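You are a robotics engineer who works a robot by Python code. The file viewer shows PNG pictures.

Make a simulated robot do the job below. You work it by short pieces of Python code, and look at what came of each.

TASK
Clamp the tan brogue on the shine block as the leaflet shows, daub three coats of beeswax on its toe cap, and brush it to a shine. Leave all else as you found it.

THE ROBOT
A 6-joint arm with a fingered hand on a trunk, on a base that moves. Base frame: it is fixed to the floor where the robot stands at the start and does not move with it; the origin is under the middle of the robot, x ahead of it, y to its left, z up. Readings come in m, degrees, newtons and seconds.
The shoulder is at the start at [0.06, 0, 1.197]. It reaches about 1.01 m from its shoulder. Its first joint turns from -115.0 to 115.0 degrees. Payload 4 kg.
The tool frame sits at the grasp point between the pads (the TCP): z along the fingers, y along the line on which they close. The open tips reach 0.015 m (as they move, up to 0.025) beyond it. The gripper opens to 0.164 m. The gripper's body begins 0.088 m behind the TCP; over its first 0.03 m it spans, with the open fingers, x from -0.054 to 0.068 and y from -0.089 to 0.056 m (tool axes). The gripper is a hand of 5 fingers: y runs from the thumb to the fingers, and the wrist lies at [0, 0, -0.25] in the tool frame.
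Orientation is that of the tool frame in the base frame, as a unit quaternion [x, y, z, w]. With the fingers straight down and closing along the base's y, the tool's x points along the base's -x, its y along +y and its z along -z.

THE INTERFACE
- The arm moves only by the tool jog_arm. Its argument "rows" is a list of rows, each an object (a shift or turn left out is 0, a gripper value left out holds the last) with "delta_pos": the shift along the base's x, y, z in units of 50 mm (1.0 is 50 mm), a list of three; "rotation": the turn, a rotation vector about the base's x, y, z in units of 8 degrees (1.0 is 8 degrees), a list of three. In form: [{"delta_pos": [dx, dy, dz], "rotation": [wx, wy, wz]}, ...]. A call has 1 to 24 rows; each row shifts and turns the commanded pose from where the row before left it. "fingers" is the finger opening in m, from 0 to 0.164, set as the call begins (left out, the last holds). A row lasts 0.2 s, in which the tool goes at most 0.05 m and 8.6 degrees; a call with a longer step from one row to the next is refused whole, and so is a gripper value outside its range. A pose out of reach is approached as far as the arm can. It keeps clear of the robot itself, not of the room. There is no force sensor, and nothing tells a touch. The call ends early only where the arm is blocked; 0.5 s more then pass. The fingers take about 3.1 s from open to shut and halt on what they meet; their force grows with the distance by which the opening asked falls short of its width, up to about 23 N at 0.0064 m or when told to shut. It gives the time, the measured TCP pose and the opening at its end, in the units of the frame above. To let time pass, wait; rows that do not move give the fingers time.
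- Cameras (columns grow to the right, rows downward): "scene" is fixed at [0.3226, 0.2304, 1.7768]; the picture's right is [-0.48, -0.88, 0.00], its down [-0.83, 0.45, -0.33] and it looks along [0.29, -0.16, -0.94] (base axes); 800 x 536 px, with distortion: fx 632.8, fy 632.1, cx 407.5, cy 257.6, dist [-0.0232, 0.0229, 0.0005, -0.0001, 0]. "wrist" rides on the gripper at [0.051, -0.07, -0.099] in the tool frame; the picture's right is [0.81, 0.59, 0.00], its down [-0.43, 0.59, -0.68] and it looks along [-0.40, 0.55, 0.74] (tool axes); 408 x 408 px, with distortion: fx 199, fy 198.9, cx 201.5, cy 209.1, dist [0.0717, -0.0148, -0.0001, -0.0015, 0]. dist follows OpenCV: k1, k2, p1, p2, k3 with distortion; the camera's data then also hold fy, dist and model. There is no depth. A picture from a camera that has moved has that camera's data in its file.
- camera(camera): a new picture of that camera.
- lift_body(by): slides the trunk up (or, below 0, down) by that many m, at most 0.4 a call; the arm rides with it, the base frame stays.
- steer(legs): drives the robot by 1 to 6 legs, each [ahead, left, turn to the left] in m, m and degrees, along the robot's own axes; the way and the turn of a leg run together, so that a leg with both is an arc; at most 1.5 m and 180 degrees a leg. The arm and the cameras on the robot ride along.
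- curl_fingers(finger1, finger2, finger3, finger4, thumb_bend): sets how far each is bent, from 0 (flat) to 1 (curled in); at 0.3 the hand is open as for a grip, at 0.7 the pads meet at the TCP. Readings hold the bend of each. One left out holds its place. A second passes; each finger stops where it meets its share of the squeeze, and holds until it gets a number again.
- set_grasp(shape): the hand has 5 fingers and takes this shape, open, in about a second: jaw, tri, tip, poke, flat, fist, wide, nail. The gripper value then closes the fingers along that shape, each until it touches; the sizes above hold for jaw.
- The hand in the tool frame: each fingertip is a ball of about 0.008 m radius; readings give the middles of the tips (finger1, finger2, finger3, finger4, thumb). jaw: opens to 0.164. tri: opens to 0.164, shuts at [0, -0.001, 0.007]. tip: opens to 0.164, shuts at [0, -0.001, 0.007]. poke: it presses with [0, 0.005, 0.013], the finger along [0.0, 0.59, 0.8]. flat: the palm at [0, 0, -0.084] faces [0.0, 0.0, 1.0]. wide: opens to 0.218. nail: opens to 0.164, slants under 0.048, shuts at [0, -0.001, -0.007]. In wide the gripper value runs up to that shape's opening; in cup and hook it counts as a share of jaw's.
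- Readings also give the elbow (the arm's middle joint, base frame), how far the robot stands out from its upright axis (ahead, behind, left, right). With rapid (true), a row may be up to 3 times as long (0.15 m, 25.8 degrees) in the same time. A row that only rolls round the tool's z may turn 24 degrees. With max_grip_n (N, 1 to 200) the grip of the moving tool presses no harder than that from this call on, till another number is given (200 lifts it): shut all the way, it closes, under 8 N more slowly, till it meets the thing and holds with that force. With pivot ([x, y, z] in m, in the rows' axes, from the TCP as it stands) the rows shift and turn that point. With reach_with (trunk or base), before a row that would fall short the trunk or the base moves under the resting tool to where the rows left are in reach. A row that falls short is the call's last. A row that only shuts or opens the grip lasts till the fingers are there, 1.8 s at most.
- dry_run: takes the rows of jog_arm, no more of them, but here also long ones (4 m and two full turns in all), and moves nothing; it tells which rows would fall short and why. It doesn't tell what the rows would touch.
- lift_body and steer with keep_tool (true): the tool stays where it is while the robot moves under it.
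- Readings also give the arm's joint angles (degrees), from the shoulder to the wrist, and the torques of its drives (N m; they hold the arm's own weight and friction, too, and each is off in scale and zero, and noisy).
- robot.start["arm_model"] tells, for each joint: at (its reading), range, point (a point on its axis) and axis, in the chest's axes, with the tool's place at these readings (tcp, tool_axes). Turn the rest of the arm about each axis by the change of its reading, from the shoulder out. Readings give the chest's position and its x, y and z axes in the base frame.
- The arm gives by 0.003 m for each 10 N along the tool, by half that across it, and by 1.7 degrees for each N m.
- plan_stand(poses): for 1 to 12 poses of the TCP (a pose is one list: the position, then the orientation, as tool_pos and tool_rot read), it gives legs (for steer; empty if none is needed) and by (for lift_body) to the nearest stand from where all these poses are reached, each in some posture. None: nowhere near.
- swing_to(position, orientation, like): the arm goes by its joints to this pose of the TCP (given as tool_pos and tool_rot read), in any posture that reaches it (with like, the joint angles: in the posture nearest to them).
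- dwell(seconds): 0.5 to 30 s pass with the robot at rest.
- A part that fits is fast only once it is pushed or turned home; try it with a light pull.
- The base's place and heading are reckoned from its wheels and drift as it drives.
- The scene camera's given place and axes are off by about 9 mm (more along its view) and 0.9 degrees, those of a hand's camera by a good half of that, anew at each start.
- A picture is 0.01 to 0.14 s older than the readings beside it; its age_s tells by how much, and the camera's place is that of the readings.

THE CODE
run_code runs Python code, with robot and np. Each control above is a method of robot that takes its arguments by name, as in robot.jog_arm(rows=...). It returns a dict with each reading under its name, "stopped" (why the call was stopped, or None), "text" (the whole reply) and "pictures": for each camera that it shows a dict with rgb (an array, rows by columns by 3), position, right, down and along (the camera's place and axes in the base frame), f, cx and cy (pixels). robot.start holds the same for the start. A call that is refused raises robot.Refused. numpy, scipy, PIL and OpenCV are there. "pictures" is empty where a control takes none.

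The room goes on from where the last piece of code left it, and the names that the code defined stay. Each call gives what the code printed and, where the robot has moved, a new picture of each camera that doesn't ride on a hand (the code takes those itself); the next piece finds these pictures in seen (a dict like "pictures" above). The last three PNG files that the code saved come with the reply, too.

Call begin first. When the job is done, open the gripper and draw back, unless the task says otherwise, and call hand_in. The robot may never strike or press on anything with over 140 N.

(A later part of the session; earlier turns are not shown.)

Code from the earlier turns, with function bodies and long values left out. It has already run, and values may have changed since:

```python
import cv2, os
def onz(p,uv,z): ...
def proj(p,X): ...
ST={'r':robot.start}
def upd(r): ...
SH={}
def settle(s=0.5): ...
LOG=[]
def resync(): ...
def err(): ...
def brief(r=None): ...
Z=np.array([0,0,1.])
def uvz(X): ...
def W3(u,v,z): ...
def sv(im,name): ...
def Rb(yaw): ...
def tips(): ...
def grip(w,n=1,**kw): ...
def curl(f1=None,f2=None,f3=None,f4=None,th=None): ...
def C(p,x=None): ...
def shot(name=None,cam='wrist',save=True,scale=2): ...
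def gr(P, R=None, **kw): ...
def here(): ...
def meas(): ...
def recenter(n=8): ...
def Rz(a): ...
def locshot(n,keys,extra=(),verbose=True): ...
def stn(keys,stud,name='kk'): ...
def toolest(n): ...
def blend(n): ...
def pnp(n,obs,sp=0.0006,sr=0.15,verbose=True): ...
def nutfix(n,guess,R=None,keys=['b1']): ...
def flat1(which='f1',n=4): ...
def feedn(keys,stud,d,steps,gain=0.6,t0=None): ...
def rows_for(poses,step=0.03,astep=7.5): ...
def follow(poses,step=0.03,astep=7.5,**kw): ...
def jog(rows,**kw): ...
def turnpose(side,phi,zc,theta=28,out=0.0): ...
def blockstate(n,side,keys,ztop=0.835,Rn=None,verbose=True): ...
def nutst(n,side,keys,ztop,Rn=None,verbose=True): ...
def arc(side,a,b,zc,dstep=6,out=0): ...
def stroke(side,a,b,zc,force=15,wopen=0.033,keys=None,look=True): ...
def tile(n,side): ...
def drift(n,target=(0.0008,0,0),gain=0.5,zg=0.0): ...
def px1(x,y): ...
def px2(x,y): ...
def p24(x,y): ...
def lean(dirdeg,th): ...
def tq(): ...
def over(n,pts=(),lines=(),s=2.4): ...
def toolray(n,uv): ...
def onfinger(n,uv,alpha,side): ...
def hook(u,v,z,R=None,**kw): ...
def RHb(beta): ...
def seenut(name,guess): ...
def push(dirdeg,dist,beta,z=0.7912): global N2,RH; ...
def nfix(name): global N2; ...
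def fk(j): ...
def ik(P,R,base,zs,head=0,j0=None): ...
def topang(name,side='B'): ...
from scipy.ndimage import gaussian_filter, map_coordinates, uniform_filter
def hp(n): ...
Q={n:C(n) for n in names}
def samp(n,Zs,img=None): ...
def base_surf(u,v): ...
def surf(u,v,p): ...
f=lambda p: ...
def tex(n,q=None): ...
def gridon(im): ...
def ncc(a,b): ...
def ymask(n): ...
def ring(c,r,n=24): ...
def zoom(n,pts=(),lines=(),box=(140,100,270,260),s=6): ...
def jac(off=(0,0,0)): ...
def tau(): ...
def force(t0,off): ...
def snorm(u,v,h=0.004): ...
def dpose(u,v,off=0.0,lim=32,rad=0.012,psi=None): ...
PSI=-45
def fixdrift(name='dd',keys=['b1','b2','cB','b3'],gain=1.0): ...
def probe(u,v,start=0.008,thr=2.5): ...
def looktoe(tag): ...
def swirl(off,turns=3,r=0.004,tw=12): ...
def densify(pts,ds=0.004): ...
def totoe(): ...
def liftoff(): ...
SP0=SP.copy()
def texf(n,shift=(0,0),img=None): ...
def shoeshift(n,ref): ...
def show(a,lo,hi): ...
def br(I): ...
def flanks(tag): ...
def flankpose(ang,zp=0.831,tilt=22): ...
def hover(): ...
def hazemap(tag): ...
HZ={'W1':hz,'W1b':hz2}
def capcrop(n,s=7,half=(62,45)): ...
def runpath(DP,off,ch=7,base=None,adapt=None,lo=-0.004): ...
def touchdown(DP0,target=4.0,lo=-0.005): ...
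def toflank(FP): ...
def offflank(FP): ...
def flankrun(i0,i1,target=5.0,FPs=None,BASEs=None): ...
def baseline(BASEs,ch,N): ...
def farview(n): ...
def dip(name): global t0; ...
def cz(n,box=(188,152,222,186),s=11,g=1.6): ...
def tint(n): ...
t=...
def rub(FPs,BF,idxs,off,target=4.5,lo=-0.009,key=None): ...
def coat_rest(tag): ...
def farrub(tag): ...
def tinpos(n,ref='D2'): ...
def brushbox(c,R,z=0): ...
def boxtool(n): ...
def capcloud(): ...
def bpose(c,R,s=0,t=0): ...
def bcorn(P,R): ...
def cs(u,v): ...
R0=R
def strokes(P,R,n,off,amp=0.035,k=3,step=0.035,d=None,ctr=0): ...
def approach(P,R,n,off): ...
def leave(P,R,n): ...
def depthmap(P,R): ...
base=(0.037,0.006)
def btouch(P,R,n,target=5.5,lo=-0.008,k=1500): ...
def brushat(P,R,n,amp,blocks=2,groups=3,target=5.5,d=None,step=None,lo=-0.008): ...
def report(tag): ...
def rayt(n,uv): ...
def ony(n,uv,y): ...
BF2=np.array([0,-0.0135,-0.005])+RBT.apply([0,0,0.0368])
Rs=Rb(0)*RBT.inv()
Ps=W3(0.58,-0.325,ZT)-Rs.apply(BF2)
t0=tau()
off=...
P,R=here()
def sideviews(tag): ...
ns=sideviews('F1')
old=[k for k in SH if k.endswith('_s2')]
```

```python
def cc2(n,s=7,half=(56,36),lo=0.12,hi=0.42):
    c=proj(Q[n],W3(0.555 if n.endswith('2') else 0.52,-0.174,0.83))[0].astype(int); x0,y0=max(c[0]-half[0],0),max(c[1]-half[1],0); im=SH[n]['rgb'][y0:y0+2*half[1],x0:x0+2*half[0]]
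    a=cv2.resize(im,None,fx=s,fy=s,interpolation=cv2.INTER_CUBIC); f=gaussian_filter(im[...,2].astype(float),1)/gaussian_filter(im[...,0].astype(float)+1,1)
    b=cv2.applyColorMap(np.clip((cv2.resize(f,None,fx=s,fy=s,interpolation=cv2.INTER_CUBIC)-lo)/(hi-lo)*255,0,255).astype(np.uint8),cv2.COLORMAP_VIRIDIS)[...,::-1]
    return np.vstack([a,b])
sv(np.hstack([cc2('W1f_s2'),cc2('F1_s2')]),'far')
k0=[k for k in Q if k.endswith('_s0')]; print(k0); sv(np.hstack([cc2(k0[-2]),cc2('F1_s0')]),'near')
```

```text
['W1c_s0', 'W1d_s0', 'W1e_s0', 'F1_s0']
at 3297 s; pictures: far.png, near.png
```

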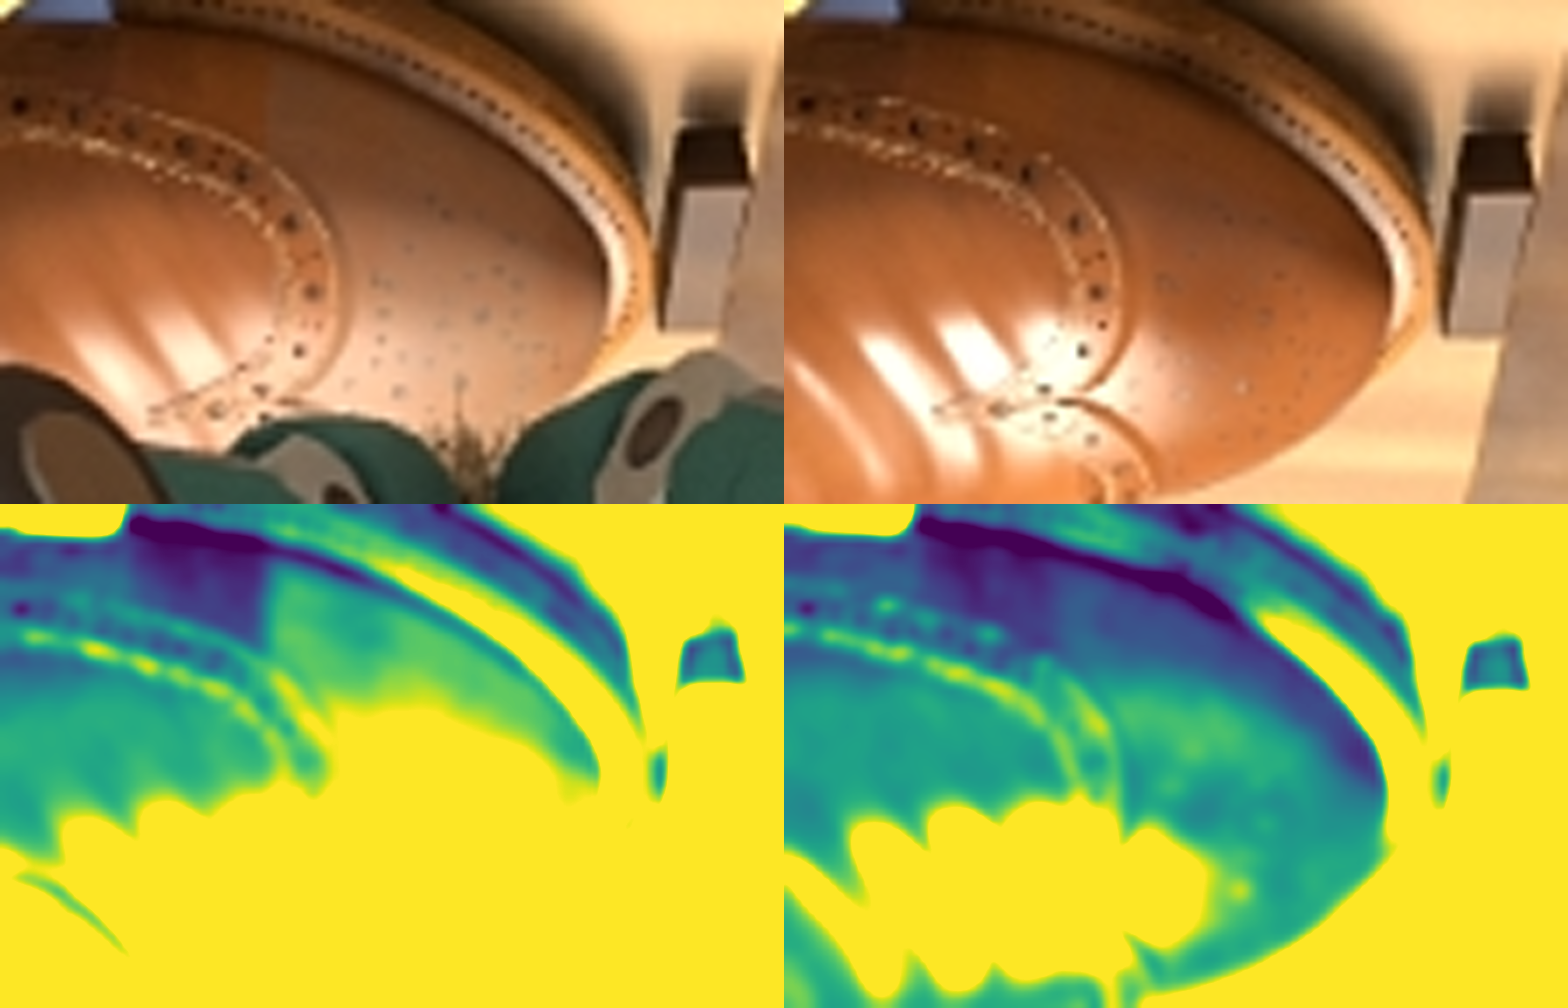

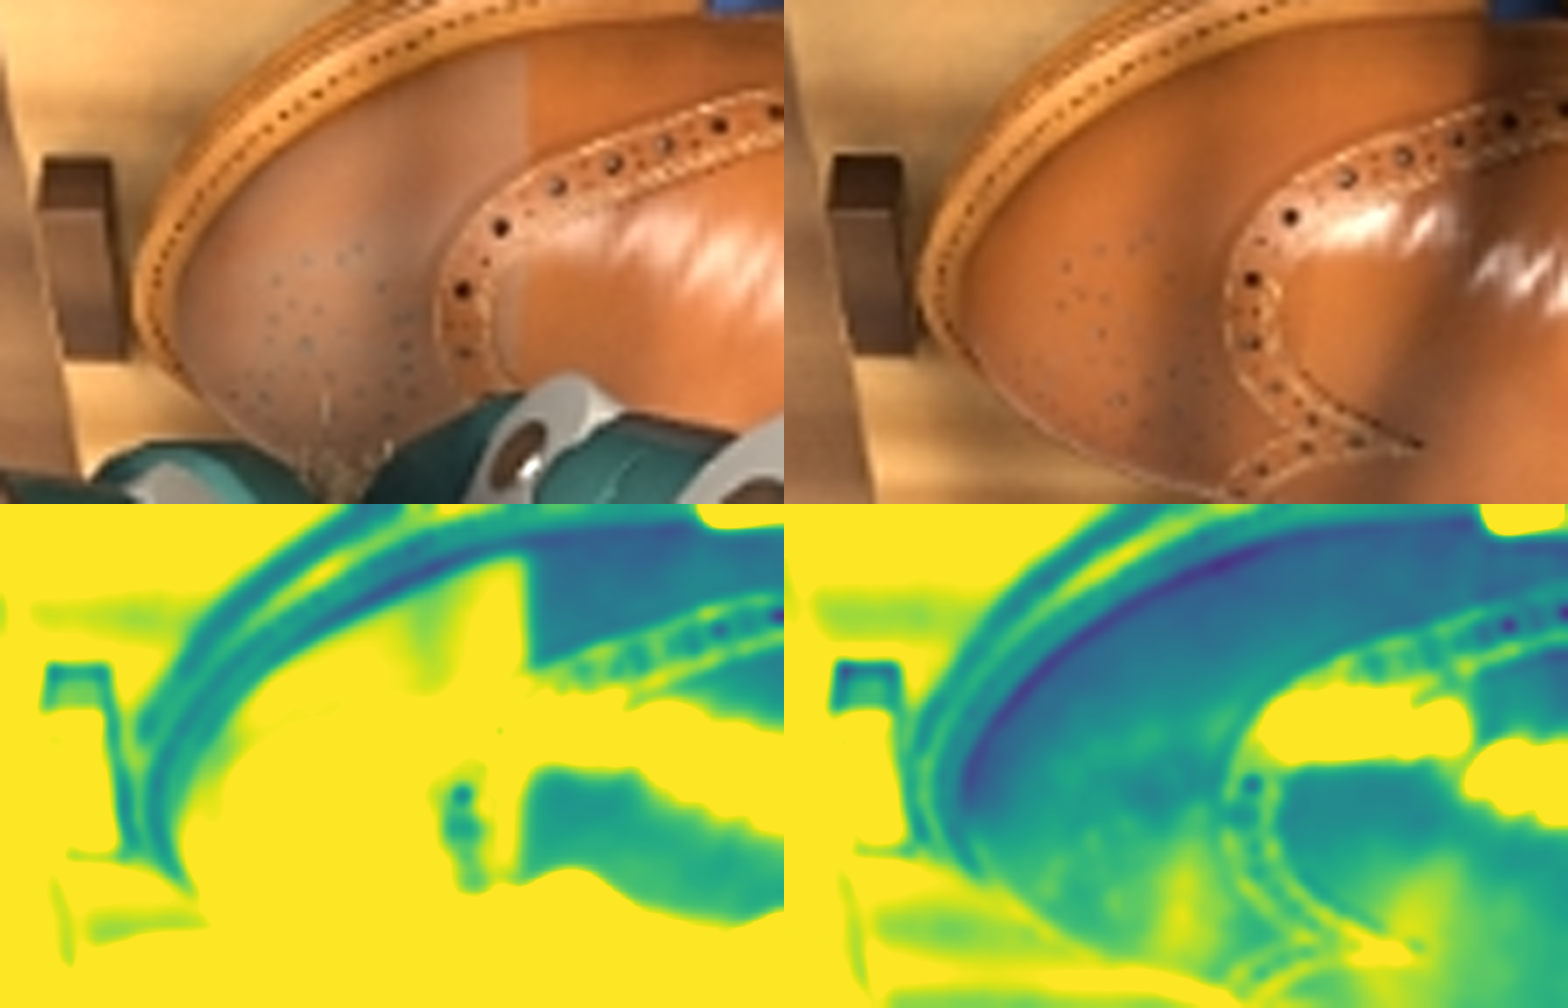

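```python
gr(W3(0.57,-0.22,0.96),Rb(0)); gr(W3(0.60,-0.27,0.93),Rb(0)); settle(1); recenter(2); shot('e0',save=False)
BC=W3(0.58,-0.325,0.8165)
sv(over('e0',lines=[brushbox(BC,Rb(0))]),'e0'); brief()
```

```text
recenter [ 0.18  2.   -0.6  -0.11 -0.03  0.42]
t 3301.3 pos [0.6538 0.0496 0.9302] yaw 29.0 err [-2.9 -0.2  0.8] [0. 0. 0.] w 0.0911 j [-2.0, 34.3, 0.0, 96.6, -0.1, 49.0, -116.1]
at 3301 s; pictures: scene, e0.png
```

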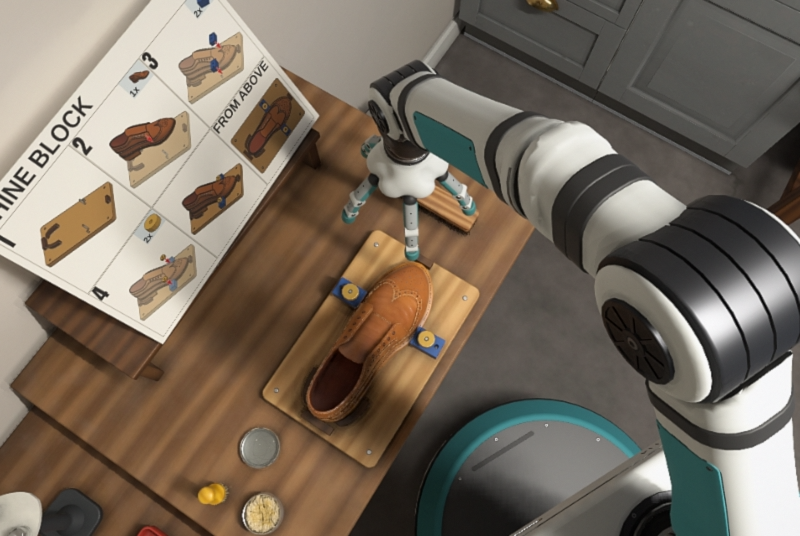

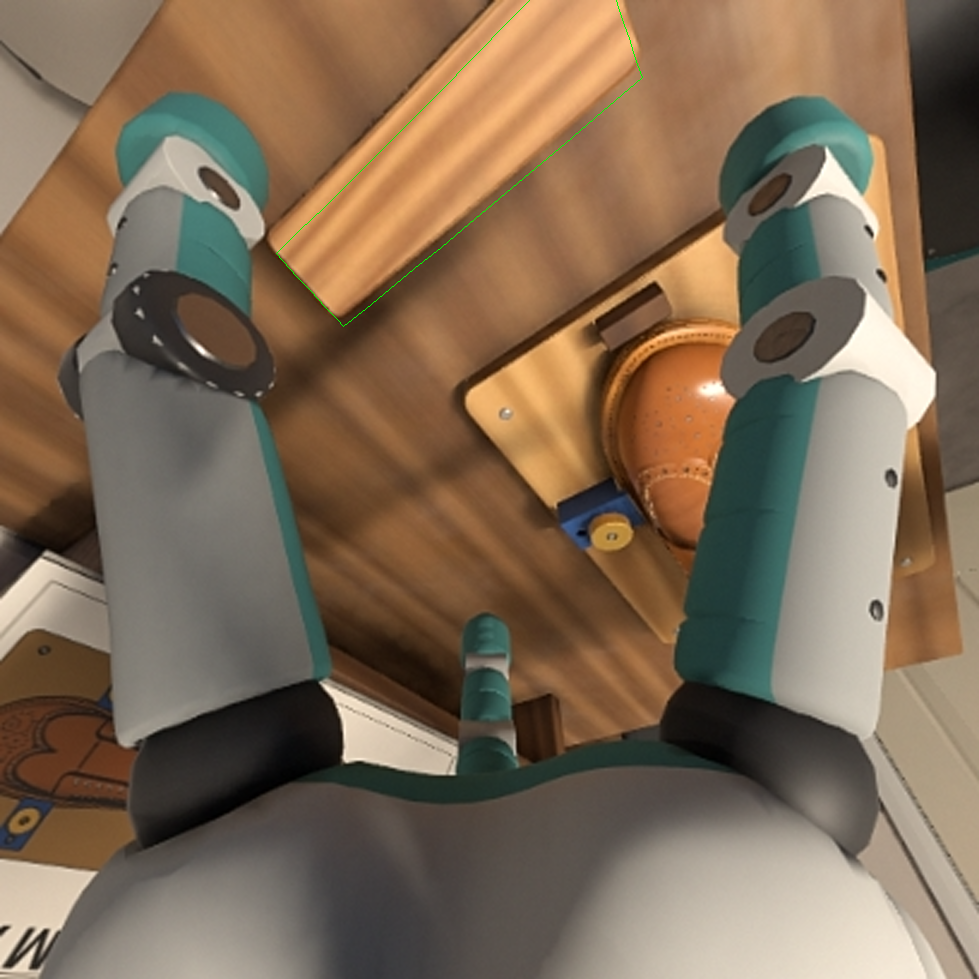

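```python
for uv in [(266,240),(340,320),(640,62)]: print(uvz(np.ravel(onz(C('e0'),(np.array(uv)+.5)/2.4-.5,0.8165))))
curl(f1=.26,f2=.42,f3=.42,f4=.26,th=.34)
PG=W3(0.580,-0.3145,0.815)
gr(PG+Z*0.04,Rb(0),step=0.02); settle(1); recenter(1); gr(PG+Z*0.02,Rb(0),step=0.01); t0=tau(); brief(); shot('e1',save=False); sv(over('e1',lines=[brushbox(W3(0.58,-0.328,0.8165),Rb(0))]),'e1'); print(tips()); print(uvz(meas()[0]))
```

```text
[ 0.6523 -0.3487  0.8165]
[ 0.652  -0.3092  0.8165]
[ 0.5061 -0.3102  0.8165]
recenter [-0.73 -1.66 -0.6  -0.11 -0.03 -0.16]
t 3306.9 pos [ 0.6616 -0.0007  0.8357] yaw 28.4 err [1.4 0.1 0.7] [-0.1 -0.  -0.2] w 0.0892 j [2.9, 45.1, 0.0, 94.3, -0.1, 40.6, -120.6] 
[[ 0.09   -0.0291  0.0047]
 [ 0.0377  0.0531  0.0056]
 [-0.0384  0.0532  0.006 ]
 [-0.0913 -0.0288  0.0044]
 [ 0.     -0.0826  0.0064]]
[ 0.5813 -0.315   0.8357]
at 3307 s; pictures: scene, e1.png
```

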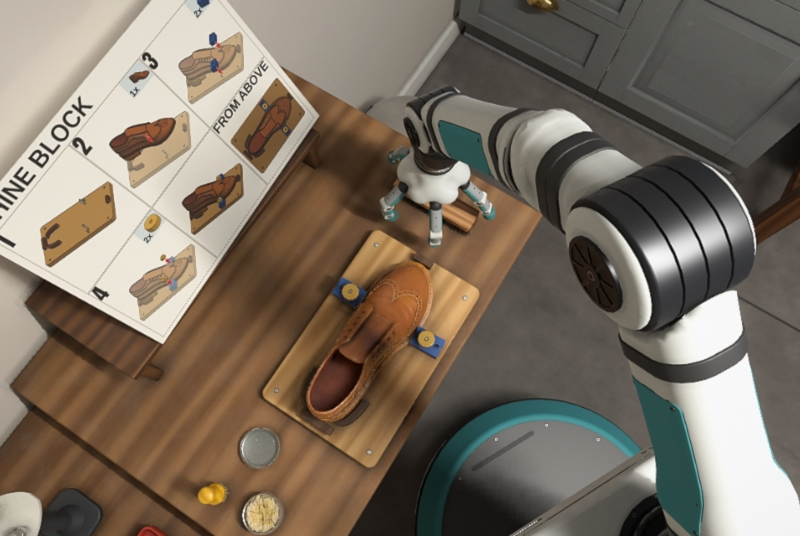

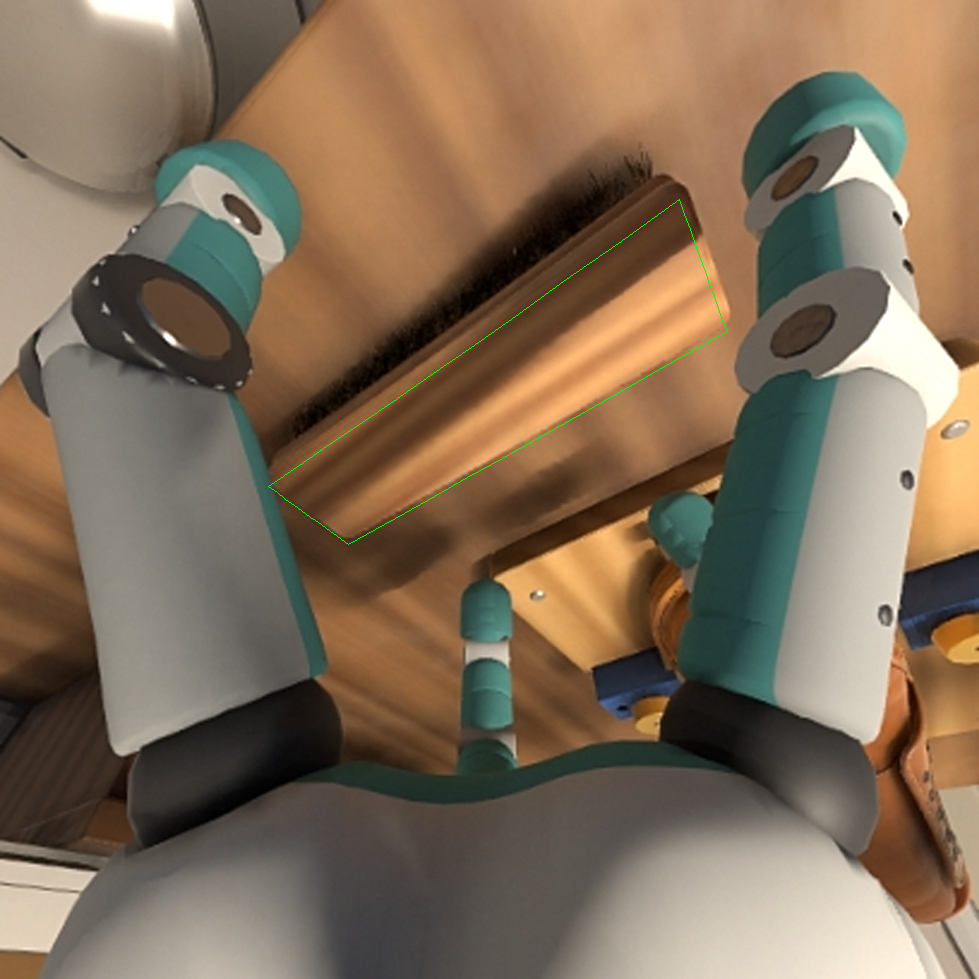

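```python
PG=W3(0.5785,-0.3150,0.8150); gr(PG,Rb(0),step=0.006); print(force(t0,(0,0,0)).round(1))
r=grip(0.012,n=14,max_grip_n=18); settle(1); print(tips(),ST['r']['bend'],force(t0,(0,0,0)).round(1))
gr(PG+Z*0.025,Rb(0),step=0.006); settle(0.5); shot('e2',save=False); sv(over('e2',lines=[boxtool('e2')]),'e2'); brief(); print(tips())
```

```text
[0.3 0.1 0.5]
[[ 0.0799 -0.0252  0.0071]
 [ 0.0056  0.0103  0.0048]
 [-0.0061  0.0126  0.0047]
 [-0.078  -0.0265  0.0066]
 [-0.0013 -0.0393  0.0054]] [0.33, 0.68, 0.69, 0.34, 0.55] [-0.2  0.1  0.2]
t 3314.7 pos [ 0.6614 -0.0009  0.8415] yaw 28.4 err [2.2 1.1 1.5] [-0.1 -0.  -0.2] w 0.0728 j [3.0, 44.4, 0.0, 94.6, -0.1, 41.0, -120.7] 
[[ 0.0793 -0.0253  0.0071]
 [ 0.007   0.0109  0.0055]
 [-0.0072  0.0106  0.0047]
 [-0.0779 -0.025   0.0071]
 [ 0.0001 -0.0397  0.006 ]]
at 3315 s; pictures: scene, e2.png
```

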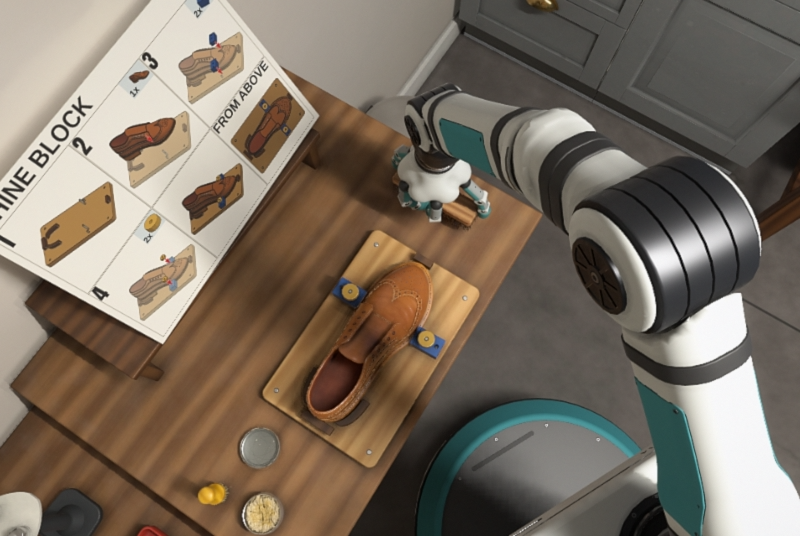

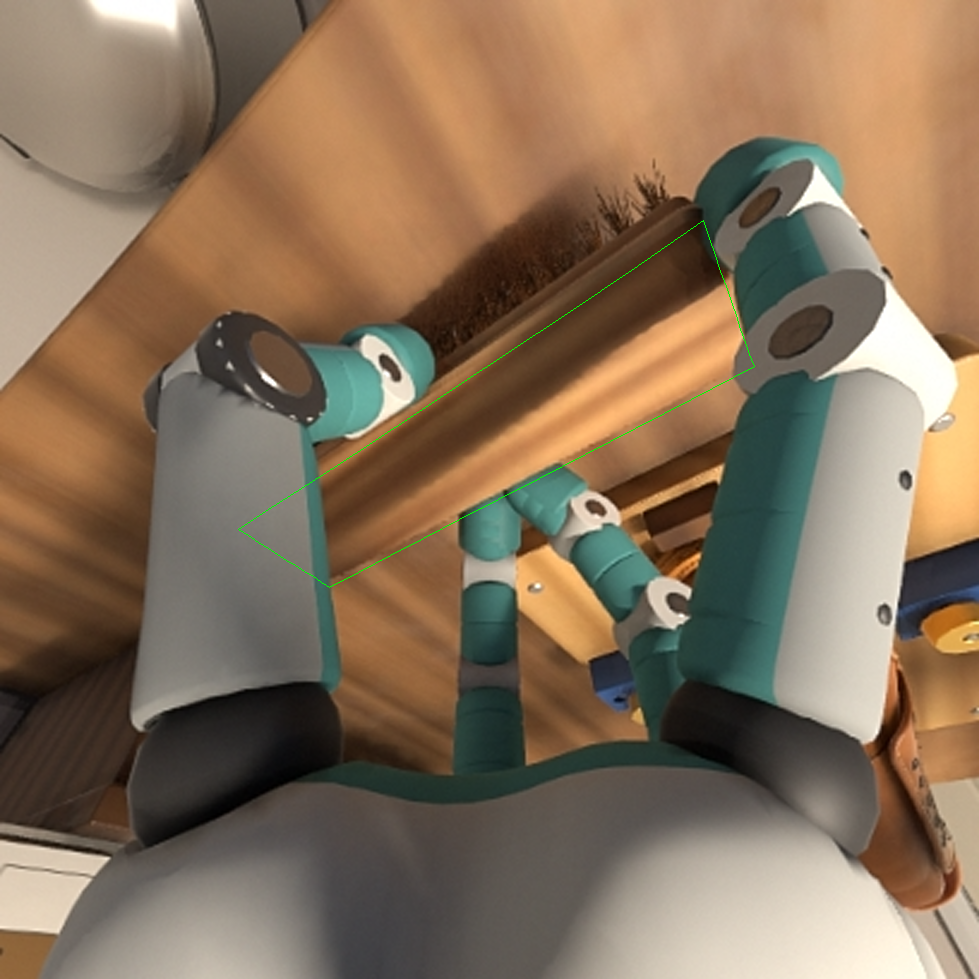

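```python
gr(W3(0.575,-0.31,0.88),Rb(0),step=0.02); upd(robot.lift_body(by=0.10)); settle(1.5); resync(); zs=ST['r']['chest position'][2]
gr(W3(0.55,-0.20,0.95),Rb(-10)); settle(1); gr(W3(0.55,-0.19,0.945),Rb(-10)); settle(1); LOG.append(np.r_[err()]); recenter(2)
SP=SP0.copy(); SP[0]-=0.0025; SP[1]+=0.002; CL=capcloud()
RF=lean(-27,32)*Rb(-15); PF,RF,nF,cp,lp=bpose(cs(0.563,-0.176),RF,-0.034); print(cp,lp,bcorn(PF-RF.apply([0.021,0,0])-nF*0.004,RF).round(3).tolist())
jj=[ik(p_,RF,base,zs,0.7,[0,50,0,80,4,75,-96])[0].round(0) for p_ in (PF-RF.apply([0.021,0,0]),PF+nF*0.02+Z*0.01)]; print(jj)
assert max(j_[5] for j_ in jj)<80
gr(PF+nF*0.02+Z*0.01,RF,step=0.02,astep=6); brief()
brushat(PF,RF,nF,0.020,blocks=2,groups=3,target=6); print(tips())
gr(PF+nF*0.02+Z*0.01,RF,step=0.02); shot('e3',save=False)
P,R,n,cp,lp=bpose(cs(0.535,-0.181),R0); gr(P+n*0.03,R,step=0.02,astep=6)
brushat(P,R,n,0.035,blocks=1,groups=3,target=5.5); print(tips())
gr(P+n*0.03,R,step=0.01); gr(W3(0.54,-0.17,0.96),Rb(0)); shot('e4',save=False); sv(over('e4',lines=[boxtool('e4')]),'e4')
farview('fv2_s2'); sv(np.hstack([cc2('F1_s2'),cc2('fv2_s2')]),'far')
```

```text
recenter [-0.19 -0.2   1.7  -0.08 -0.24  0.68]
[ 0.563  -0.173   0.8388] [-0.0329  0.003 ] [[0.495, -0.141, 0.881], [0.484, -0.176, 0.877], [0.616, -0.169, 0.805], [0.606, -0.204, 0.801]]
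[array([ -9.,  65.,   0.,  73.,   4.,  74., -97.]), array([ -8.,  59.,   0.,  77.,   4.,  75., -97.])]
t 3326.3 pos [0.5785 0.1181 0.9134] yaw 11.5 err [ 0.8 -0.7 -0.5] [ 0.3  0.2 -0.2] w 0.0725 j [-8.3, 58.8, 0.0, 78.2, 4.6, 74.9, -96.8] 
touch: F [ 1.4 -1.1  5.3] Fn 5.4, off -0.2
  forces [4.6, 4.2, 7.6]
touch: F [ 2.6 -1.2  5. ] Fn 5.8, off -1.8
  forces [3.2, 6.1, 5.1]
[[ 0.0795 -0.0257  0.0067]
 [ 0.007   0.0105  0.0055]
 [-0.007   0.009   0.0045]
 [-0.0784 -0.0265  0.007 ]
 [-0.0005 -0.0406  0.0059]]
touch: F [0.9 0.  4.5] Fn 4.4, off -0.5
  forces [6.2, 1.4, -0.1]
[[ 0.0794 -0.0247  0.0072]
 [ 0.0071  0.0103  0.0058]
 [-0.0072  0.0098  0.005 ]
 [-0.0787 -0.025   0.0077]
 [-0.0002 -0.0403  0.0055]]
at 3405 s; pictures: scene, e4.png, far.png
```

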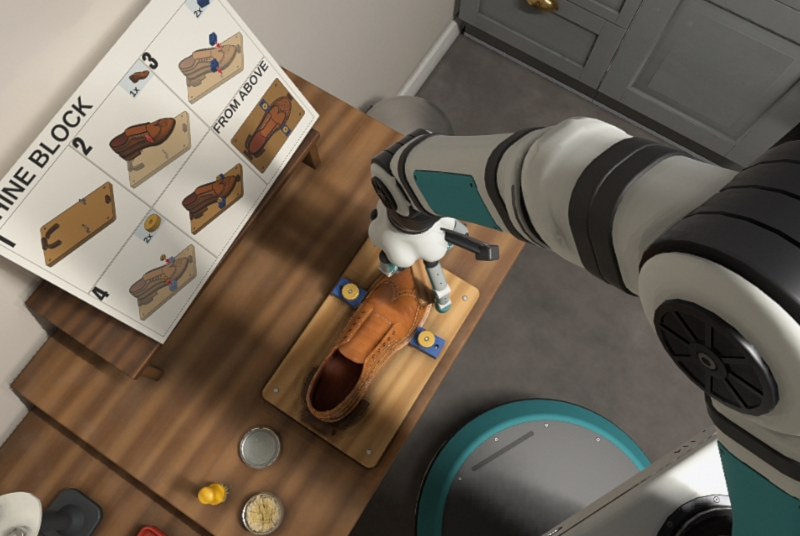

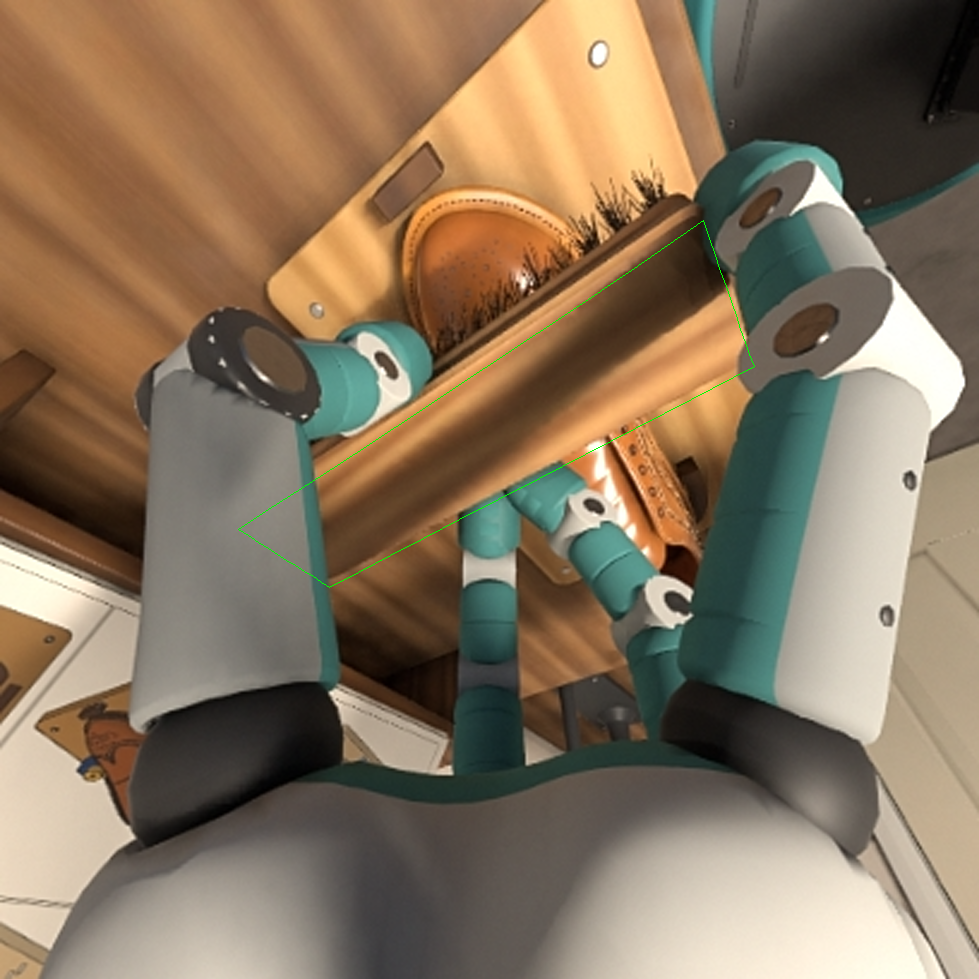

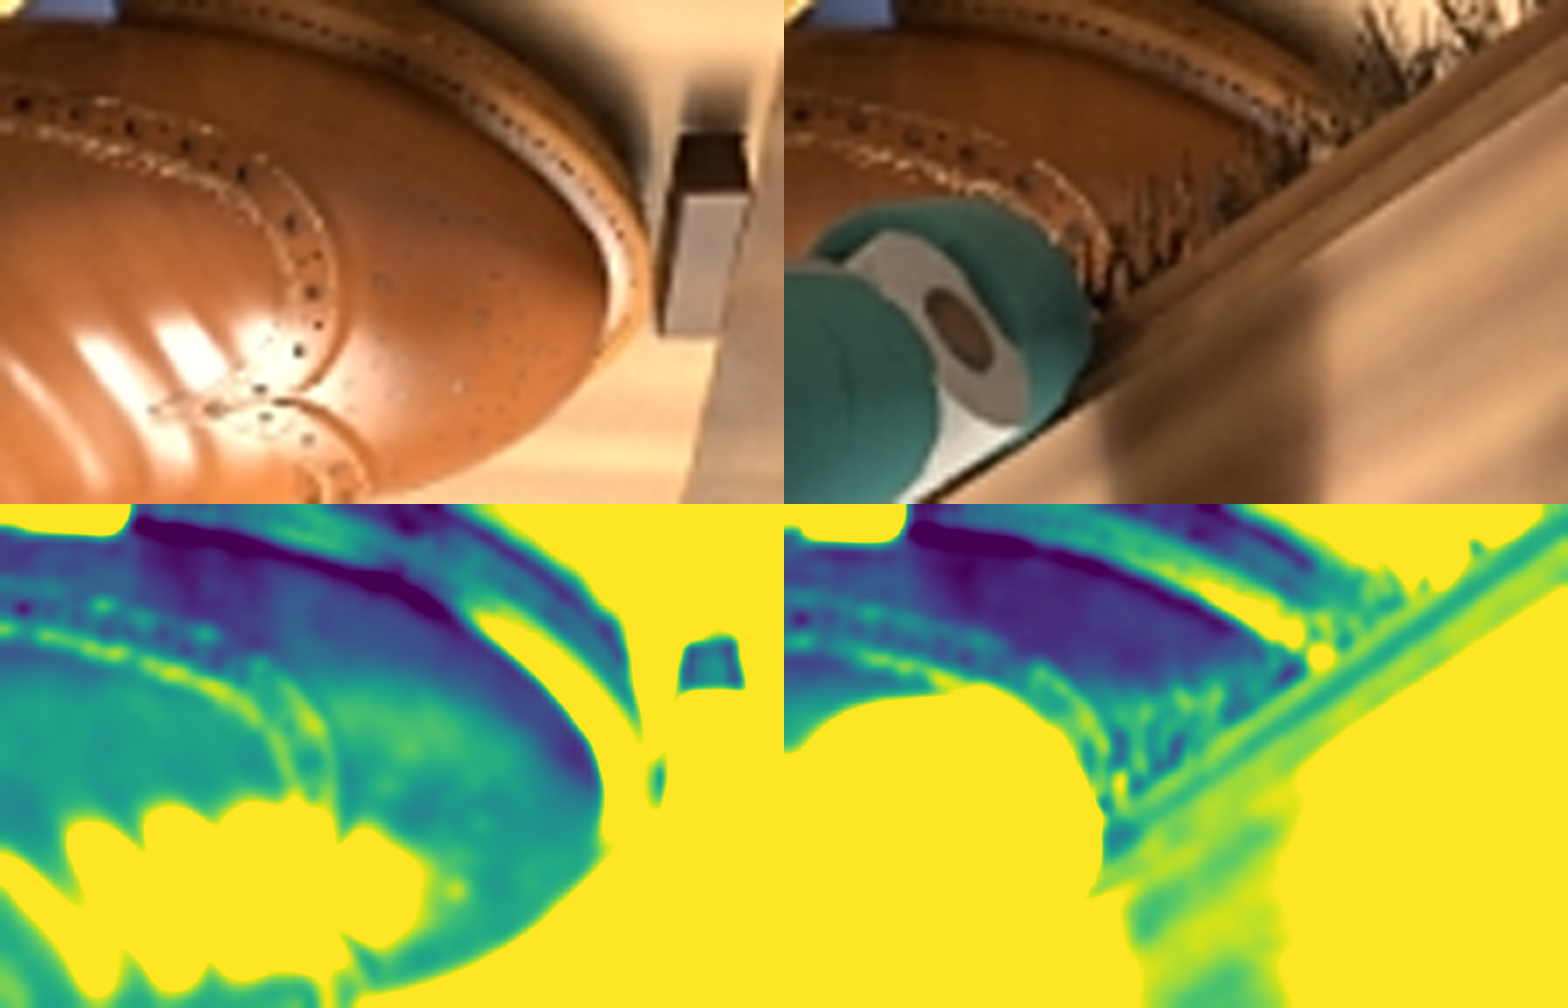

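```python
gr(W3(0.54,-0.17,0.96),Rb(0)); report('B6')
sv(np.hstack([capcrop('B5_1',5),capcrop('B6_1',5)]),'cap')
sv(np.hstack([show(a-b,-0.06,0.06) for a,b in zip(HZ['B5'],HZ['B6'])]),'hz')
```

```text
shoe shift [ 0.7242 -0.003   0.002 ]
haze top [-0.025, -0.054]
at 3411 s; pictures: scene, cap.png, hz.png
```

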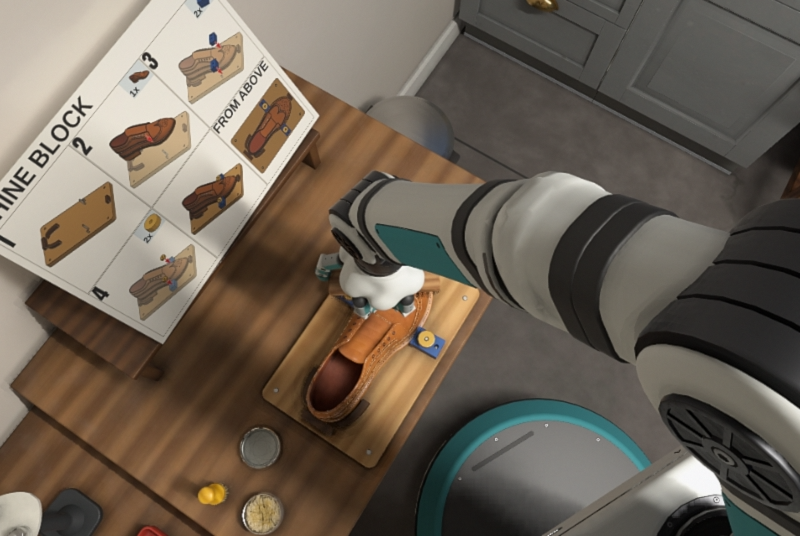

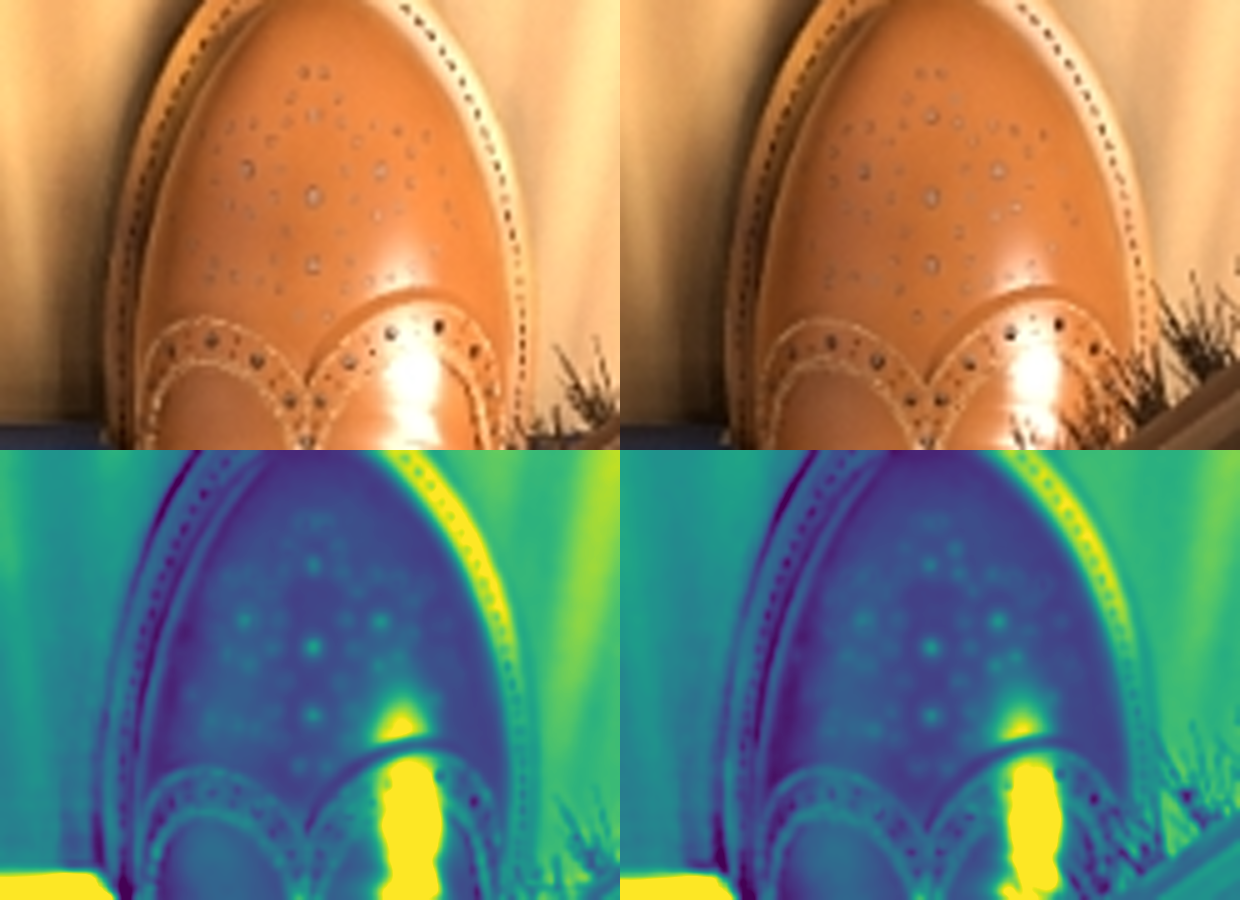

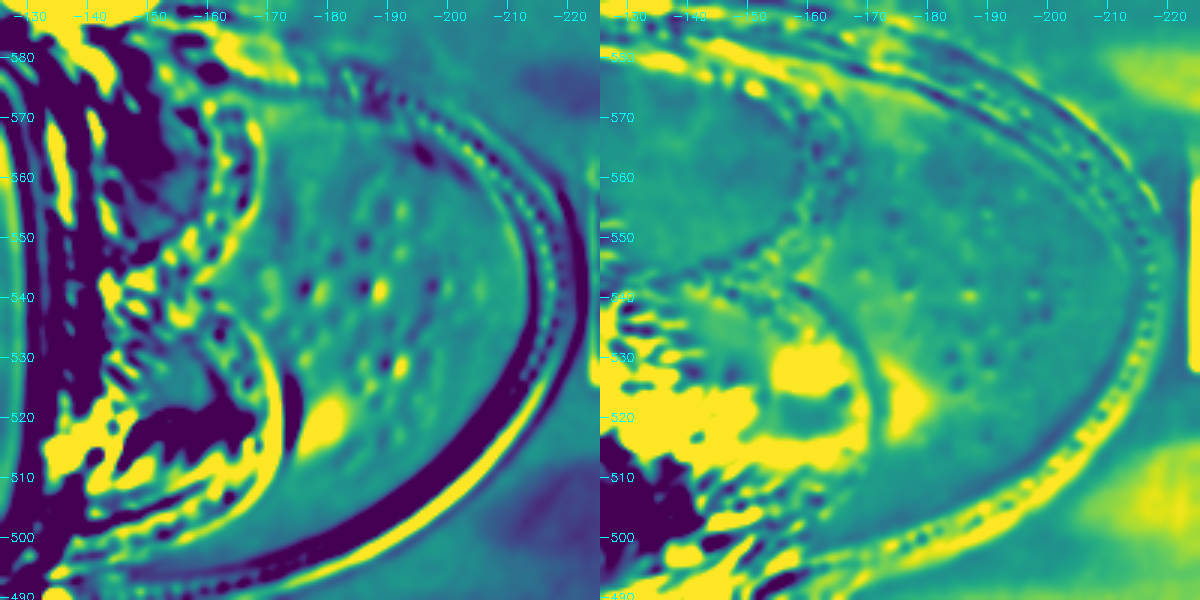

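```python
for b_ in [(0.037,0.006),(0.08,0.006),(0.125,0.0)]:
  for z_ in (1.145,1.245):
    print(b_,z_,[ (ik(P_,R_,b_,z_,0.7,[-40,50,0,80,0,50,-80])[0].round(0).tolist()) for P_,R_ in [(W3(0.745,0.2215,0.815),Rb(0)),(W3(0.70,0.2215,0.95),Rb(0)),(W3(0.73,0.21,0.81),lean(180,12)*Rb(-90))]])
im=SH['S0']['rgb']; sv(cv2.resize(im[300:536,0:330],None,fx=3.5,fy=3.5,interpolation=cv2.INTER_CUBIC),'home')
print([k for k in SH][-140:])
```

```text
(0.037, 0.006) 1.145 [[-48.0, 66.0, 0.0, 57.0, 0.0, 57.0, -70.0], [-49.0, 47.0, 0.0, 72.0, 0.0, 61.0, -68.0], [-49.0, 56.0, 0.0, 78.0, -8.0, 35.0, 27.0]]
(0.037, 0.006) 1.245 [[-48.0, 78.0, 0.0, 49.0, 0.0, 53.0, -70.0], [-49.0, 55.0, 0.0, 72.0, 0.0, 53.0, -68.0], [-49.0, 68.0, 0.0, 72.0, -9.0, 29.0, 29.0]]
(0.08, 0.006) 1.145 [[-49.0, 59.0, 0.0, 70.0, 0.0, 50.0, -68.0], [-51.0, 40.0, 0.0, 83.0, 0.0, 57.0, -67.0], [-51.0, 51.0, 0.0, 88.0, -9.0, 30.0, 31.0]]
(0.08, 0.006) 1.245 [[-49.0, 71.0, 0.0, 64.0, 0.0, 45.0, -68.0], [-51.0, 49.0, 0.0, 83.0, 0.0, 47.0, -67.0], [-51.0, 64.0, 0.0, 82.0, -12.0, 24.0, 33.0]]
(0.125, 0.0) 1.145 [[-51.0, 54.0, 0.0, 82.0, 0.0, 45.0, -66.0], [-53.0, 35.0, 0.0, 92.0, 0.0, 53.0, -65.0], [-53.0, 47.0, 0.0, 97.0, -12.0, 26.0, 35.0]]
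(0.125, 0.0) 1.245 [[-51.0, 65.0, 0.0, 76.0, 0.0, 39.0, -66.0], [-53.0, 45.0, 0.0, 93.0, 0.0, 43.0, -65.0], [-53.0, 60.0, 0.0, 91.0, -16.0, 19.0, 40.0]]
['u8', 'u9', 'v1', 's6', 'v2', 'v3', 'v4', 'w1', 'w2', 'w3', 'w4', 'x1', 'x2', 'x3', 'x4', 'x5', 'x6', 'y1', 's7', 'y2', 'y3', 'y4', 'y5', 'y6', 'y7_-15', 'y7_0', 'y7_15', 'y7_30', 'y7_42', 'z1', 'z2', 'z3', 'T1', 'T2', 'T3', 'T4', 'T5', 'D1', 'D2', 'D3', 'D4', 'D5', 'D6', 'D7', 'D8', 'D9', 'D10', 'D11', 'E1', 'dd', 'W0_0', 'W0_1', 'sW0', 'F1', 'F2', 'F3', 'F4', 'W1_0', 'W1_1', 'W1_f0', 'W1_f1', 'W1b_0', 'W1b_1', 'W1c_0', 'W1c_1', 'W1c_s0', 'W1c_s1', 'W1c_s2', 'W1d_s0', 'W1d_s1', 'W1d_s2', 'G1', 'W1d_0', 'W1d_1', 'W1e_s0', 'W1e_s1', 'W1e_s2', 'W1f_s2', 'F5', 'F5b', 'W2_0', 'W2_1', 'G2', 'W2b_0', 'W2b_1', 'F6', 'H0', 'H1', 'H2', 'H3', 'F7', 'W3_0', 'W3_1', 'I0', 'I1', 'I2', 'I3', 'B1', 'B2', 'B3', 's8', 'B4', 'B5', 'B6', 'B7', 'B8', 'B9', 'B10', 'c0', 'sc0', 'sc1', 'B0_0', 'B0_1', 'B1_0', 'B1_1', 'B2_0', 'B2_1', 'c4', 'c5', 'B3_0', 'B3_1', 'c6', 'B4_0', 'B4_1', 'c7', 'c8', 'q0', 'B5_0', 'B5_1', 'c9', 'fv1', 'd0', 'sd0', 'F1_s0', 'F1_s1', 'F1_s2', 'e0', 'fv2_s2', 'B6_0', 'B6_1']
at 3411 s; pictures: home.png
```

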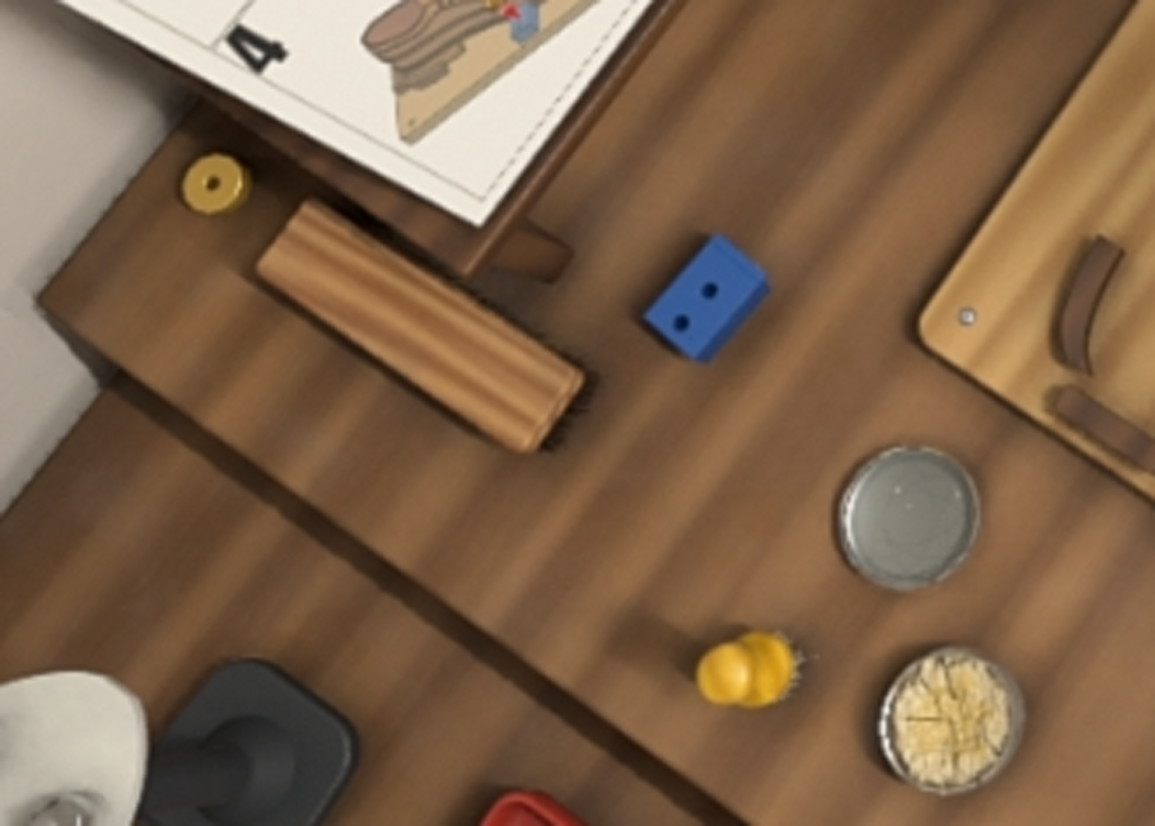

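```python
gr(W3(0.55,-0.12,1.09),Rb(0)); upd(robot.lift_body(by=-0.10)); settle(1.5); resync(); zs=ST['r']['chest position'][2]
gr(W3(0.58,0.05,0.99),Rb(0)); gr(W3(0.62,0.22,0.98),Rb(0)); gr(W3(0.70,0.2215,0.94),Rb(0),step=0.025); settle(1); LOG.append(np.r_[err()]); recenter(2)
PH=W3(0.745,0.2215,0.8165)
gr(W3(0.735,0.2215,0.92),Rb(0),step=0.015); settle(1); brief(); shot('h0',save=False); sv(over('h0',lines=[brushbox(W3(0.745,0.208,0.8165),Rb(0))]),'h0'); s=shot('sh0','scene')
```

```text
recenter [ 2.15 -0.15 -0.85  0.05  0.25 -0.41]
t 3425.3 pos [0.54   0.5441 0.9182] yaw 28.8 err [-0.3  0.  -1.8] [ 0.  -0.1  0.3] w 0.0739 j [-48.6, 54.0, 0.0, 63.1, 0.0, 62.6, -69.4]
at 3425 s; pictures: scene, h0.png, sh0.png
```

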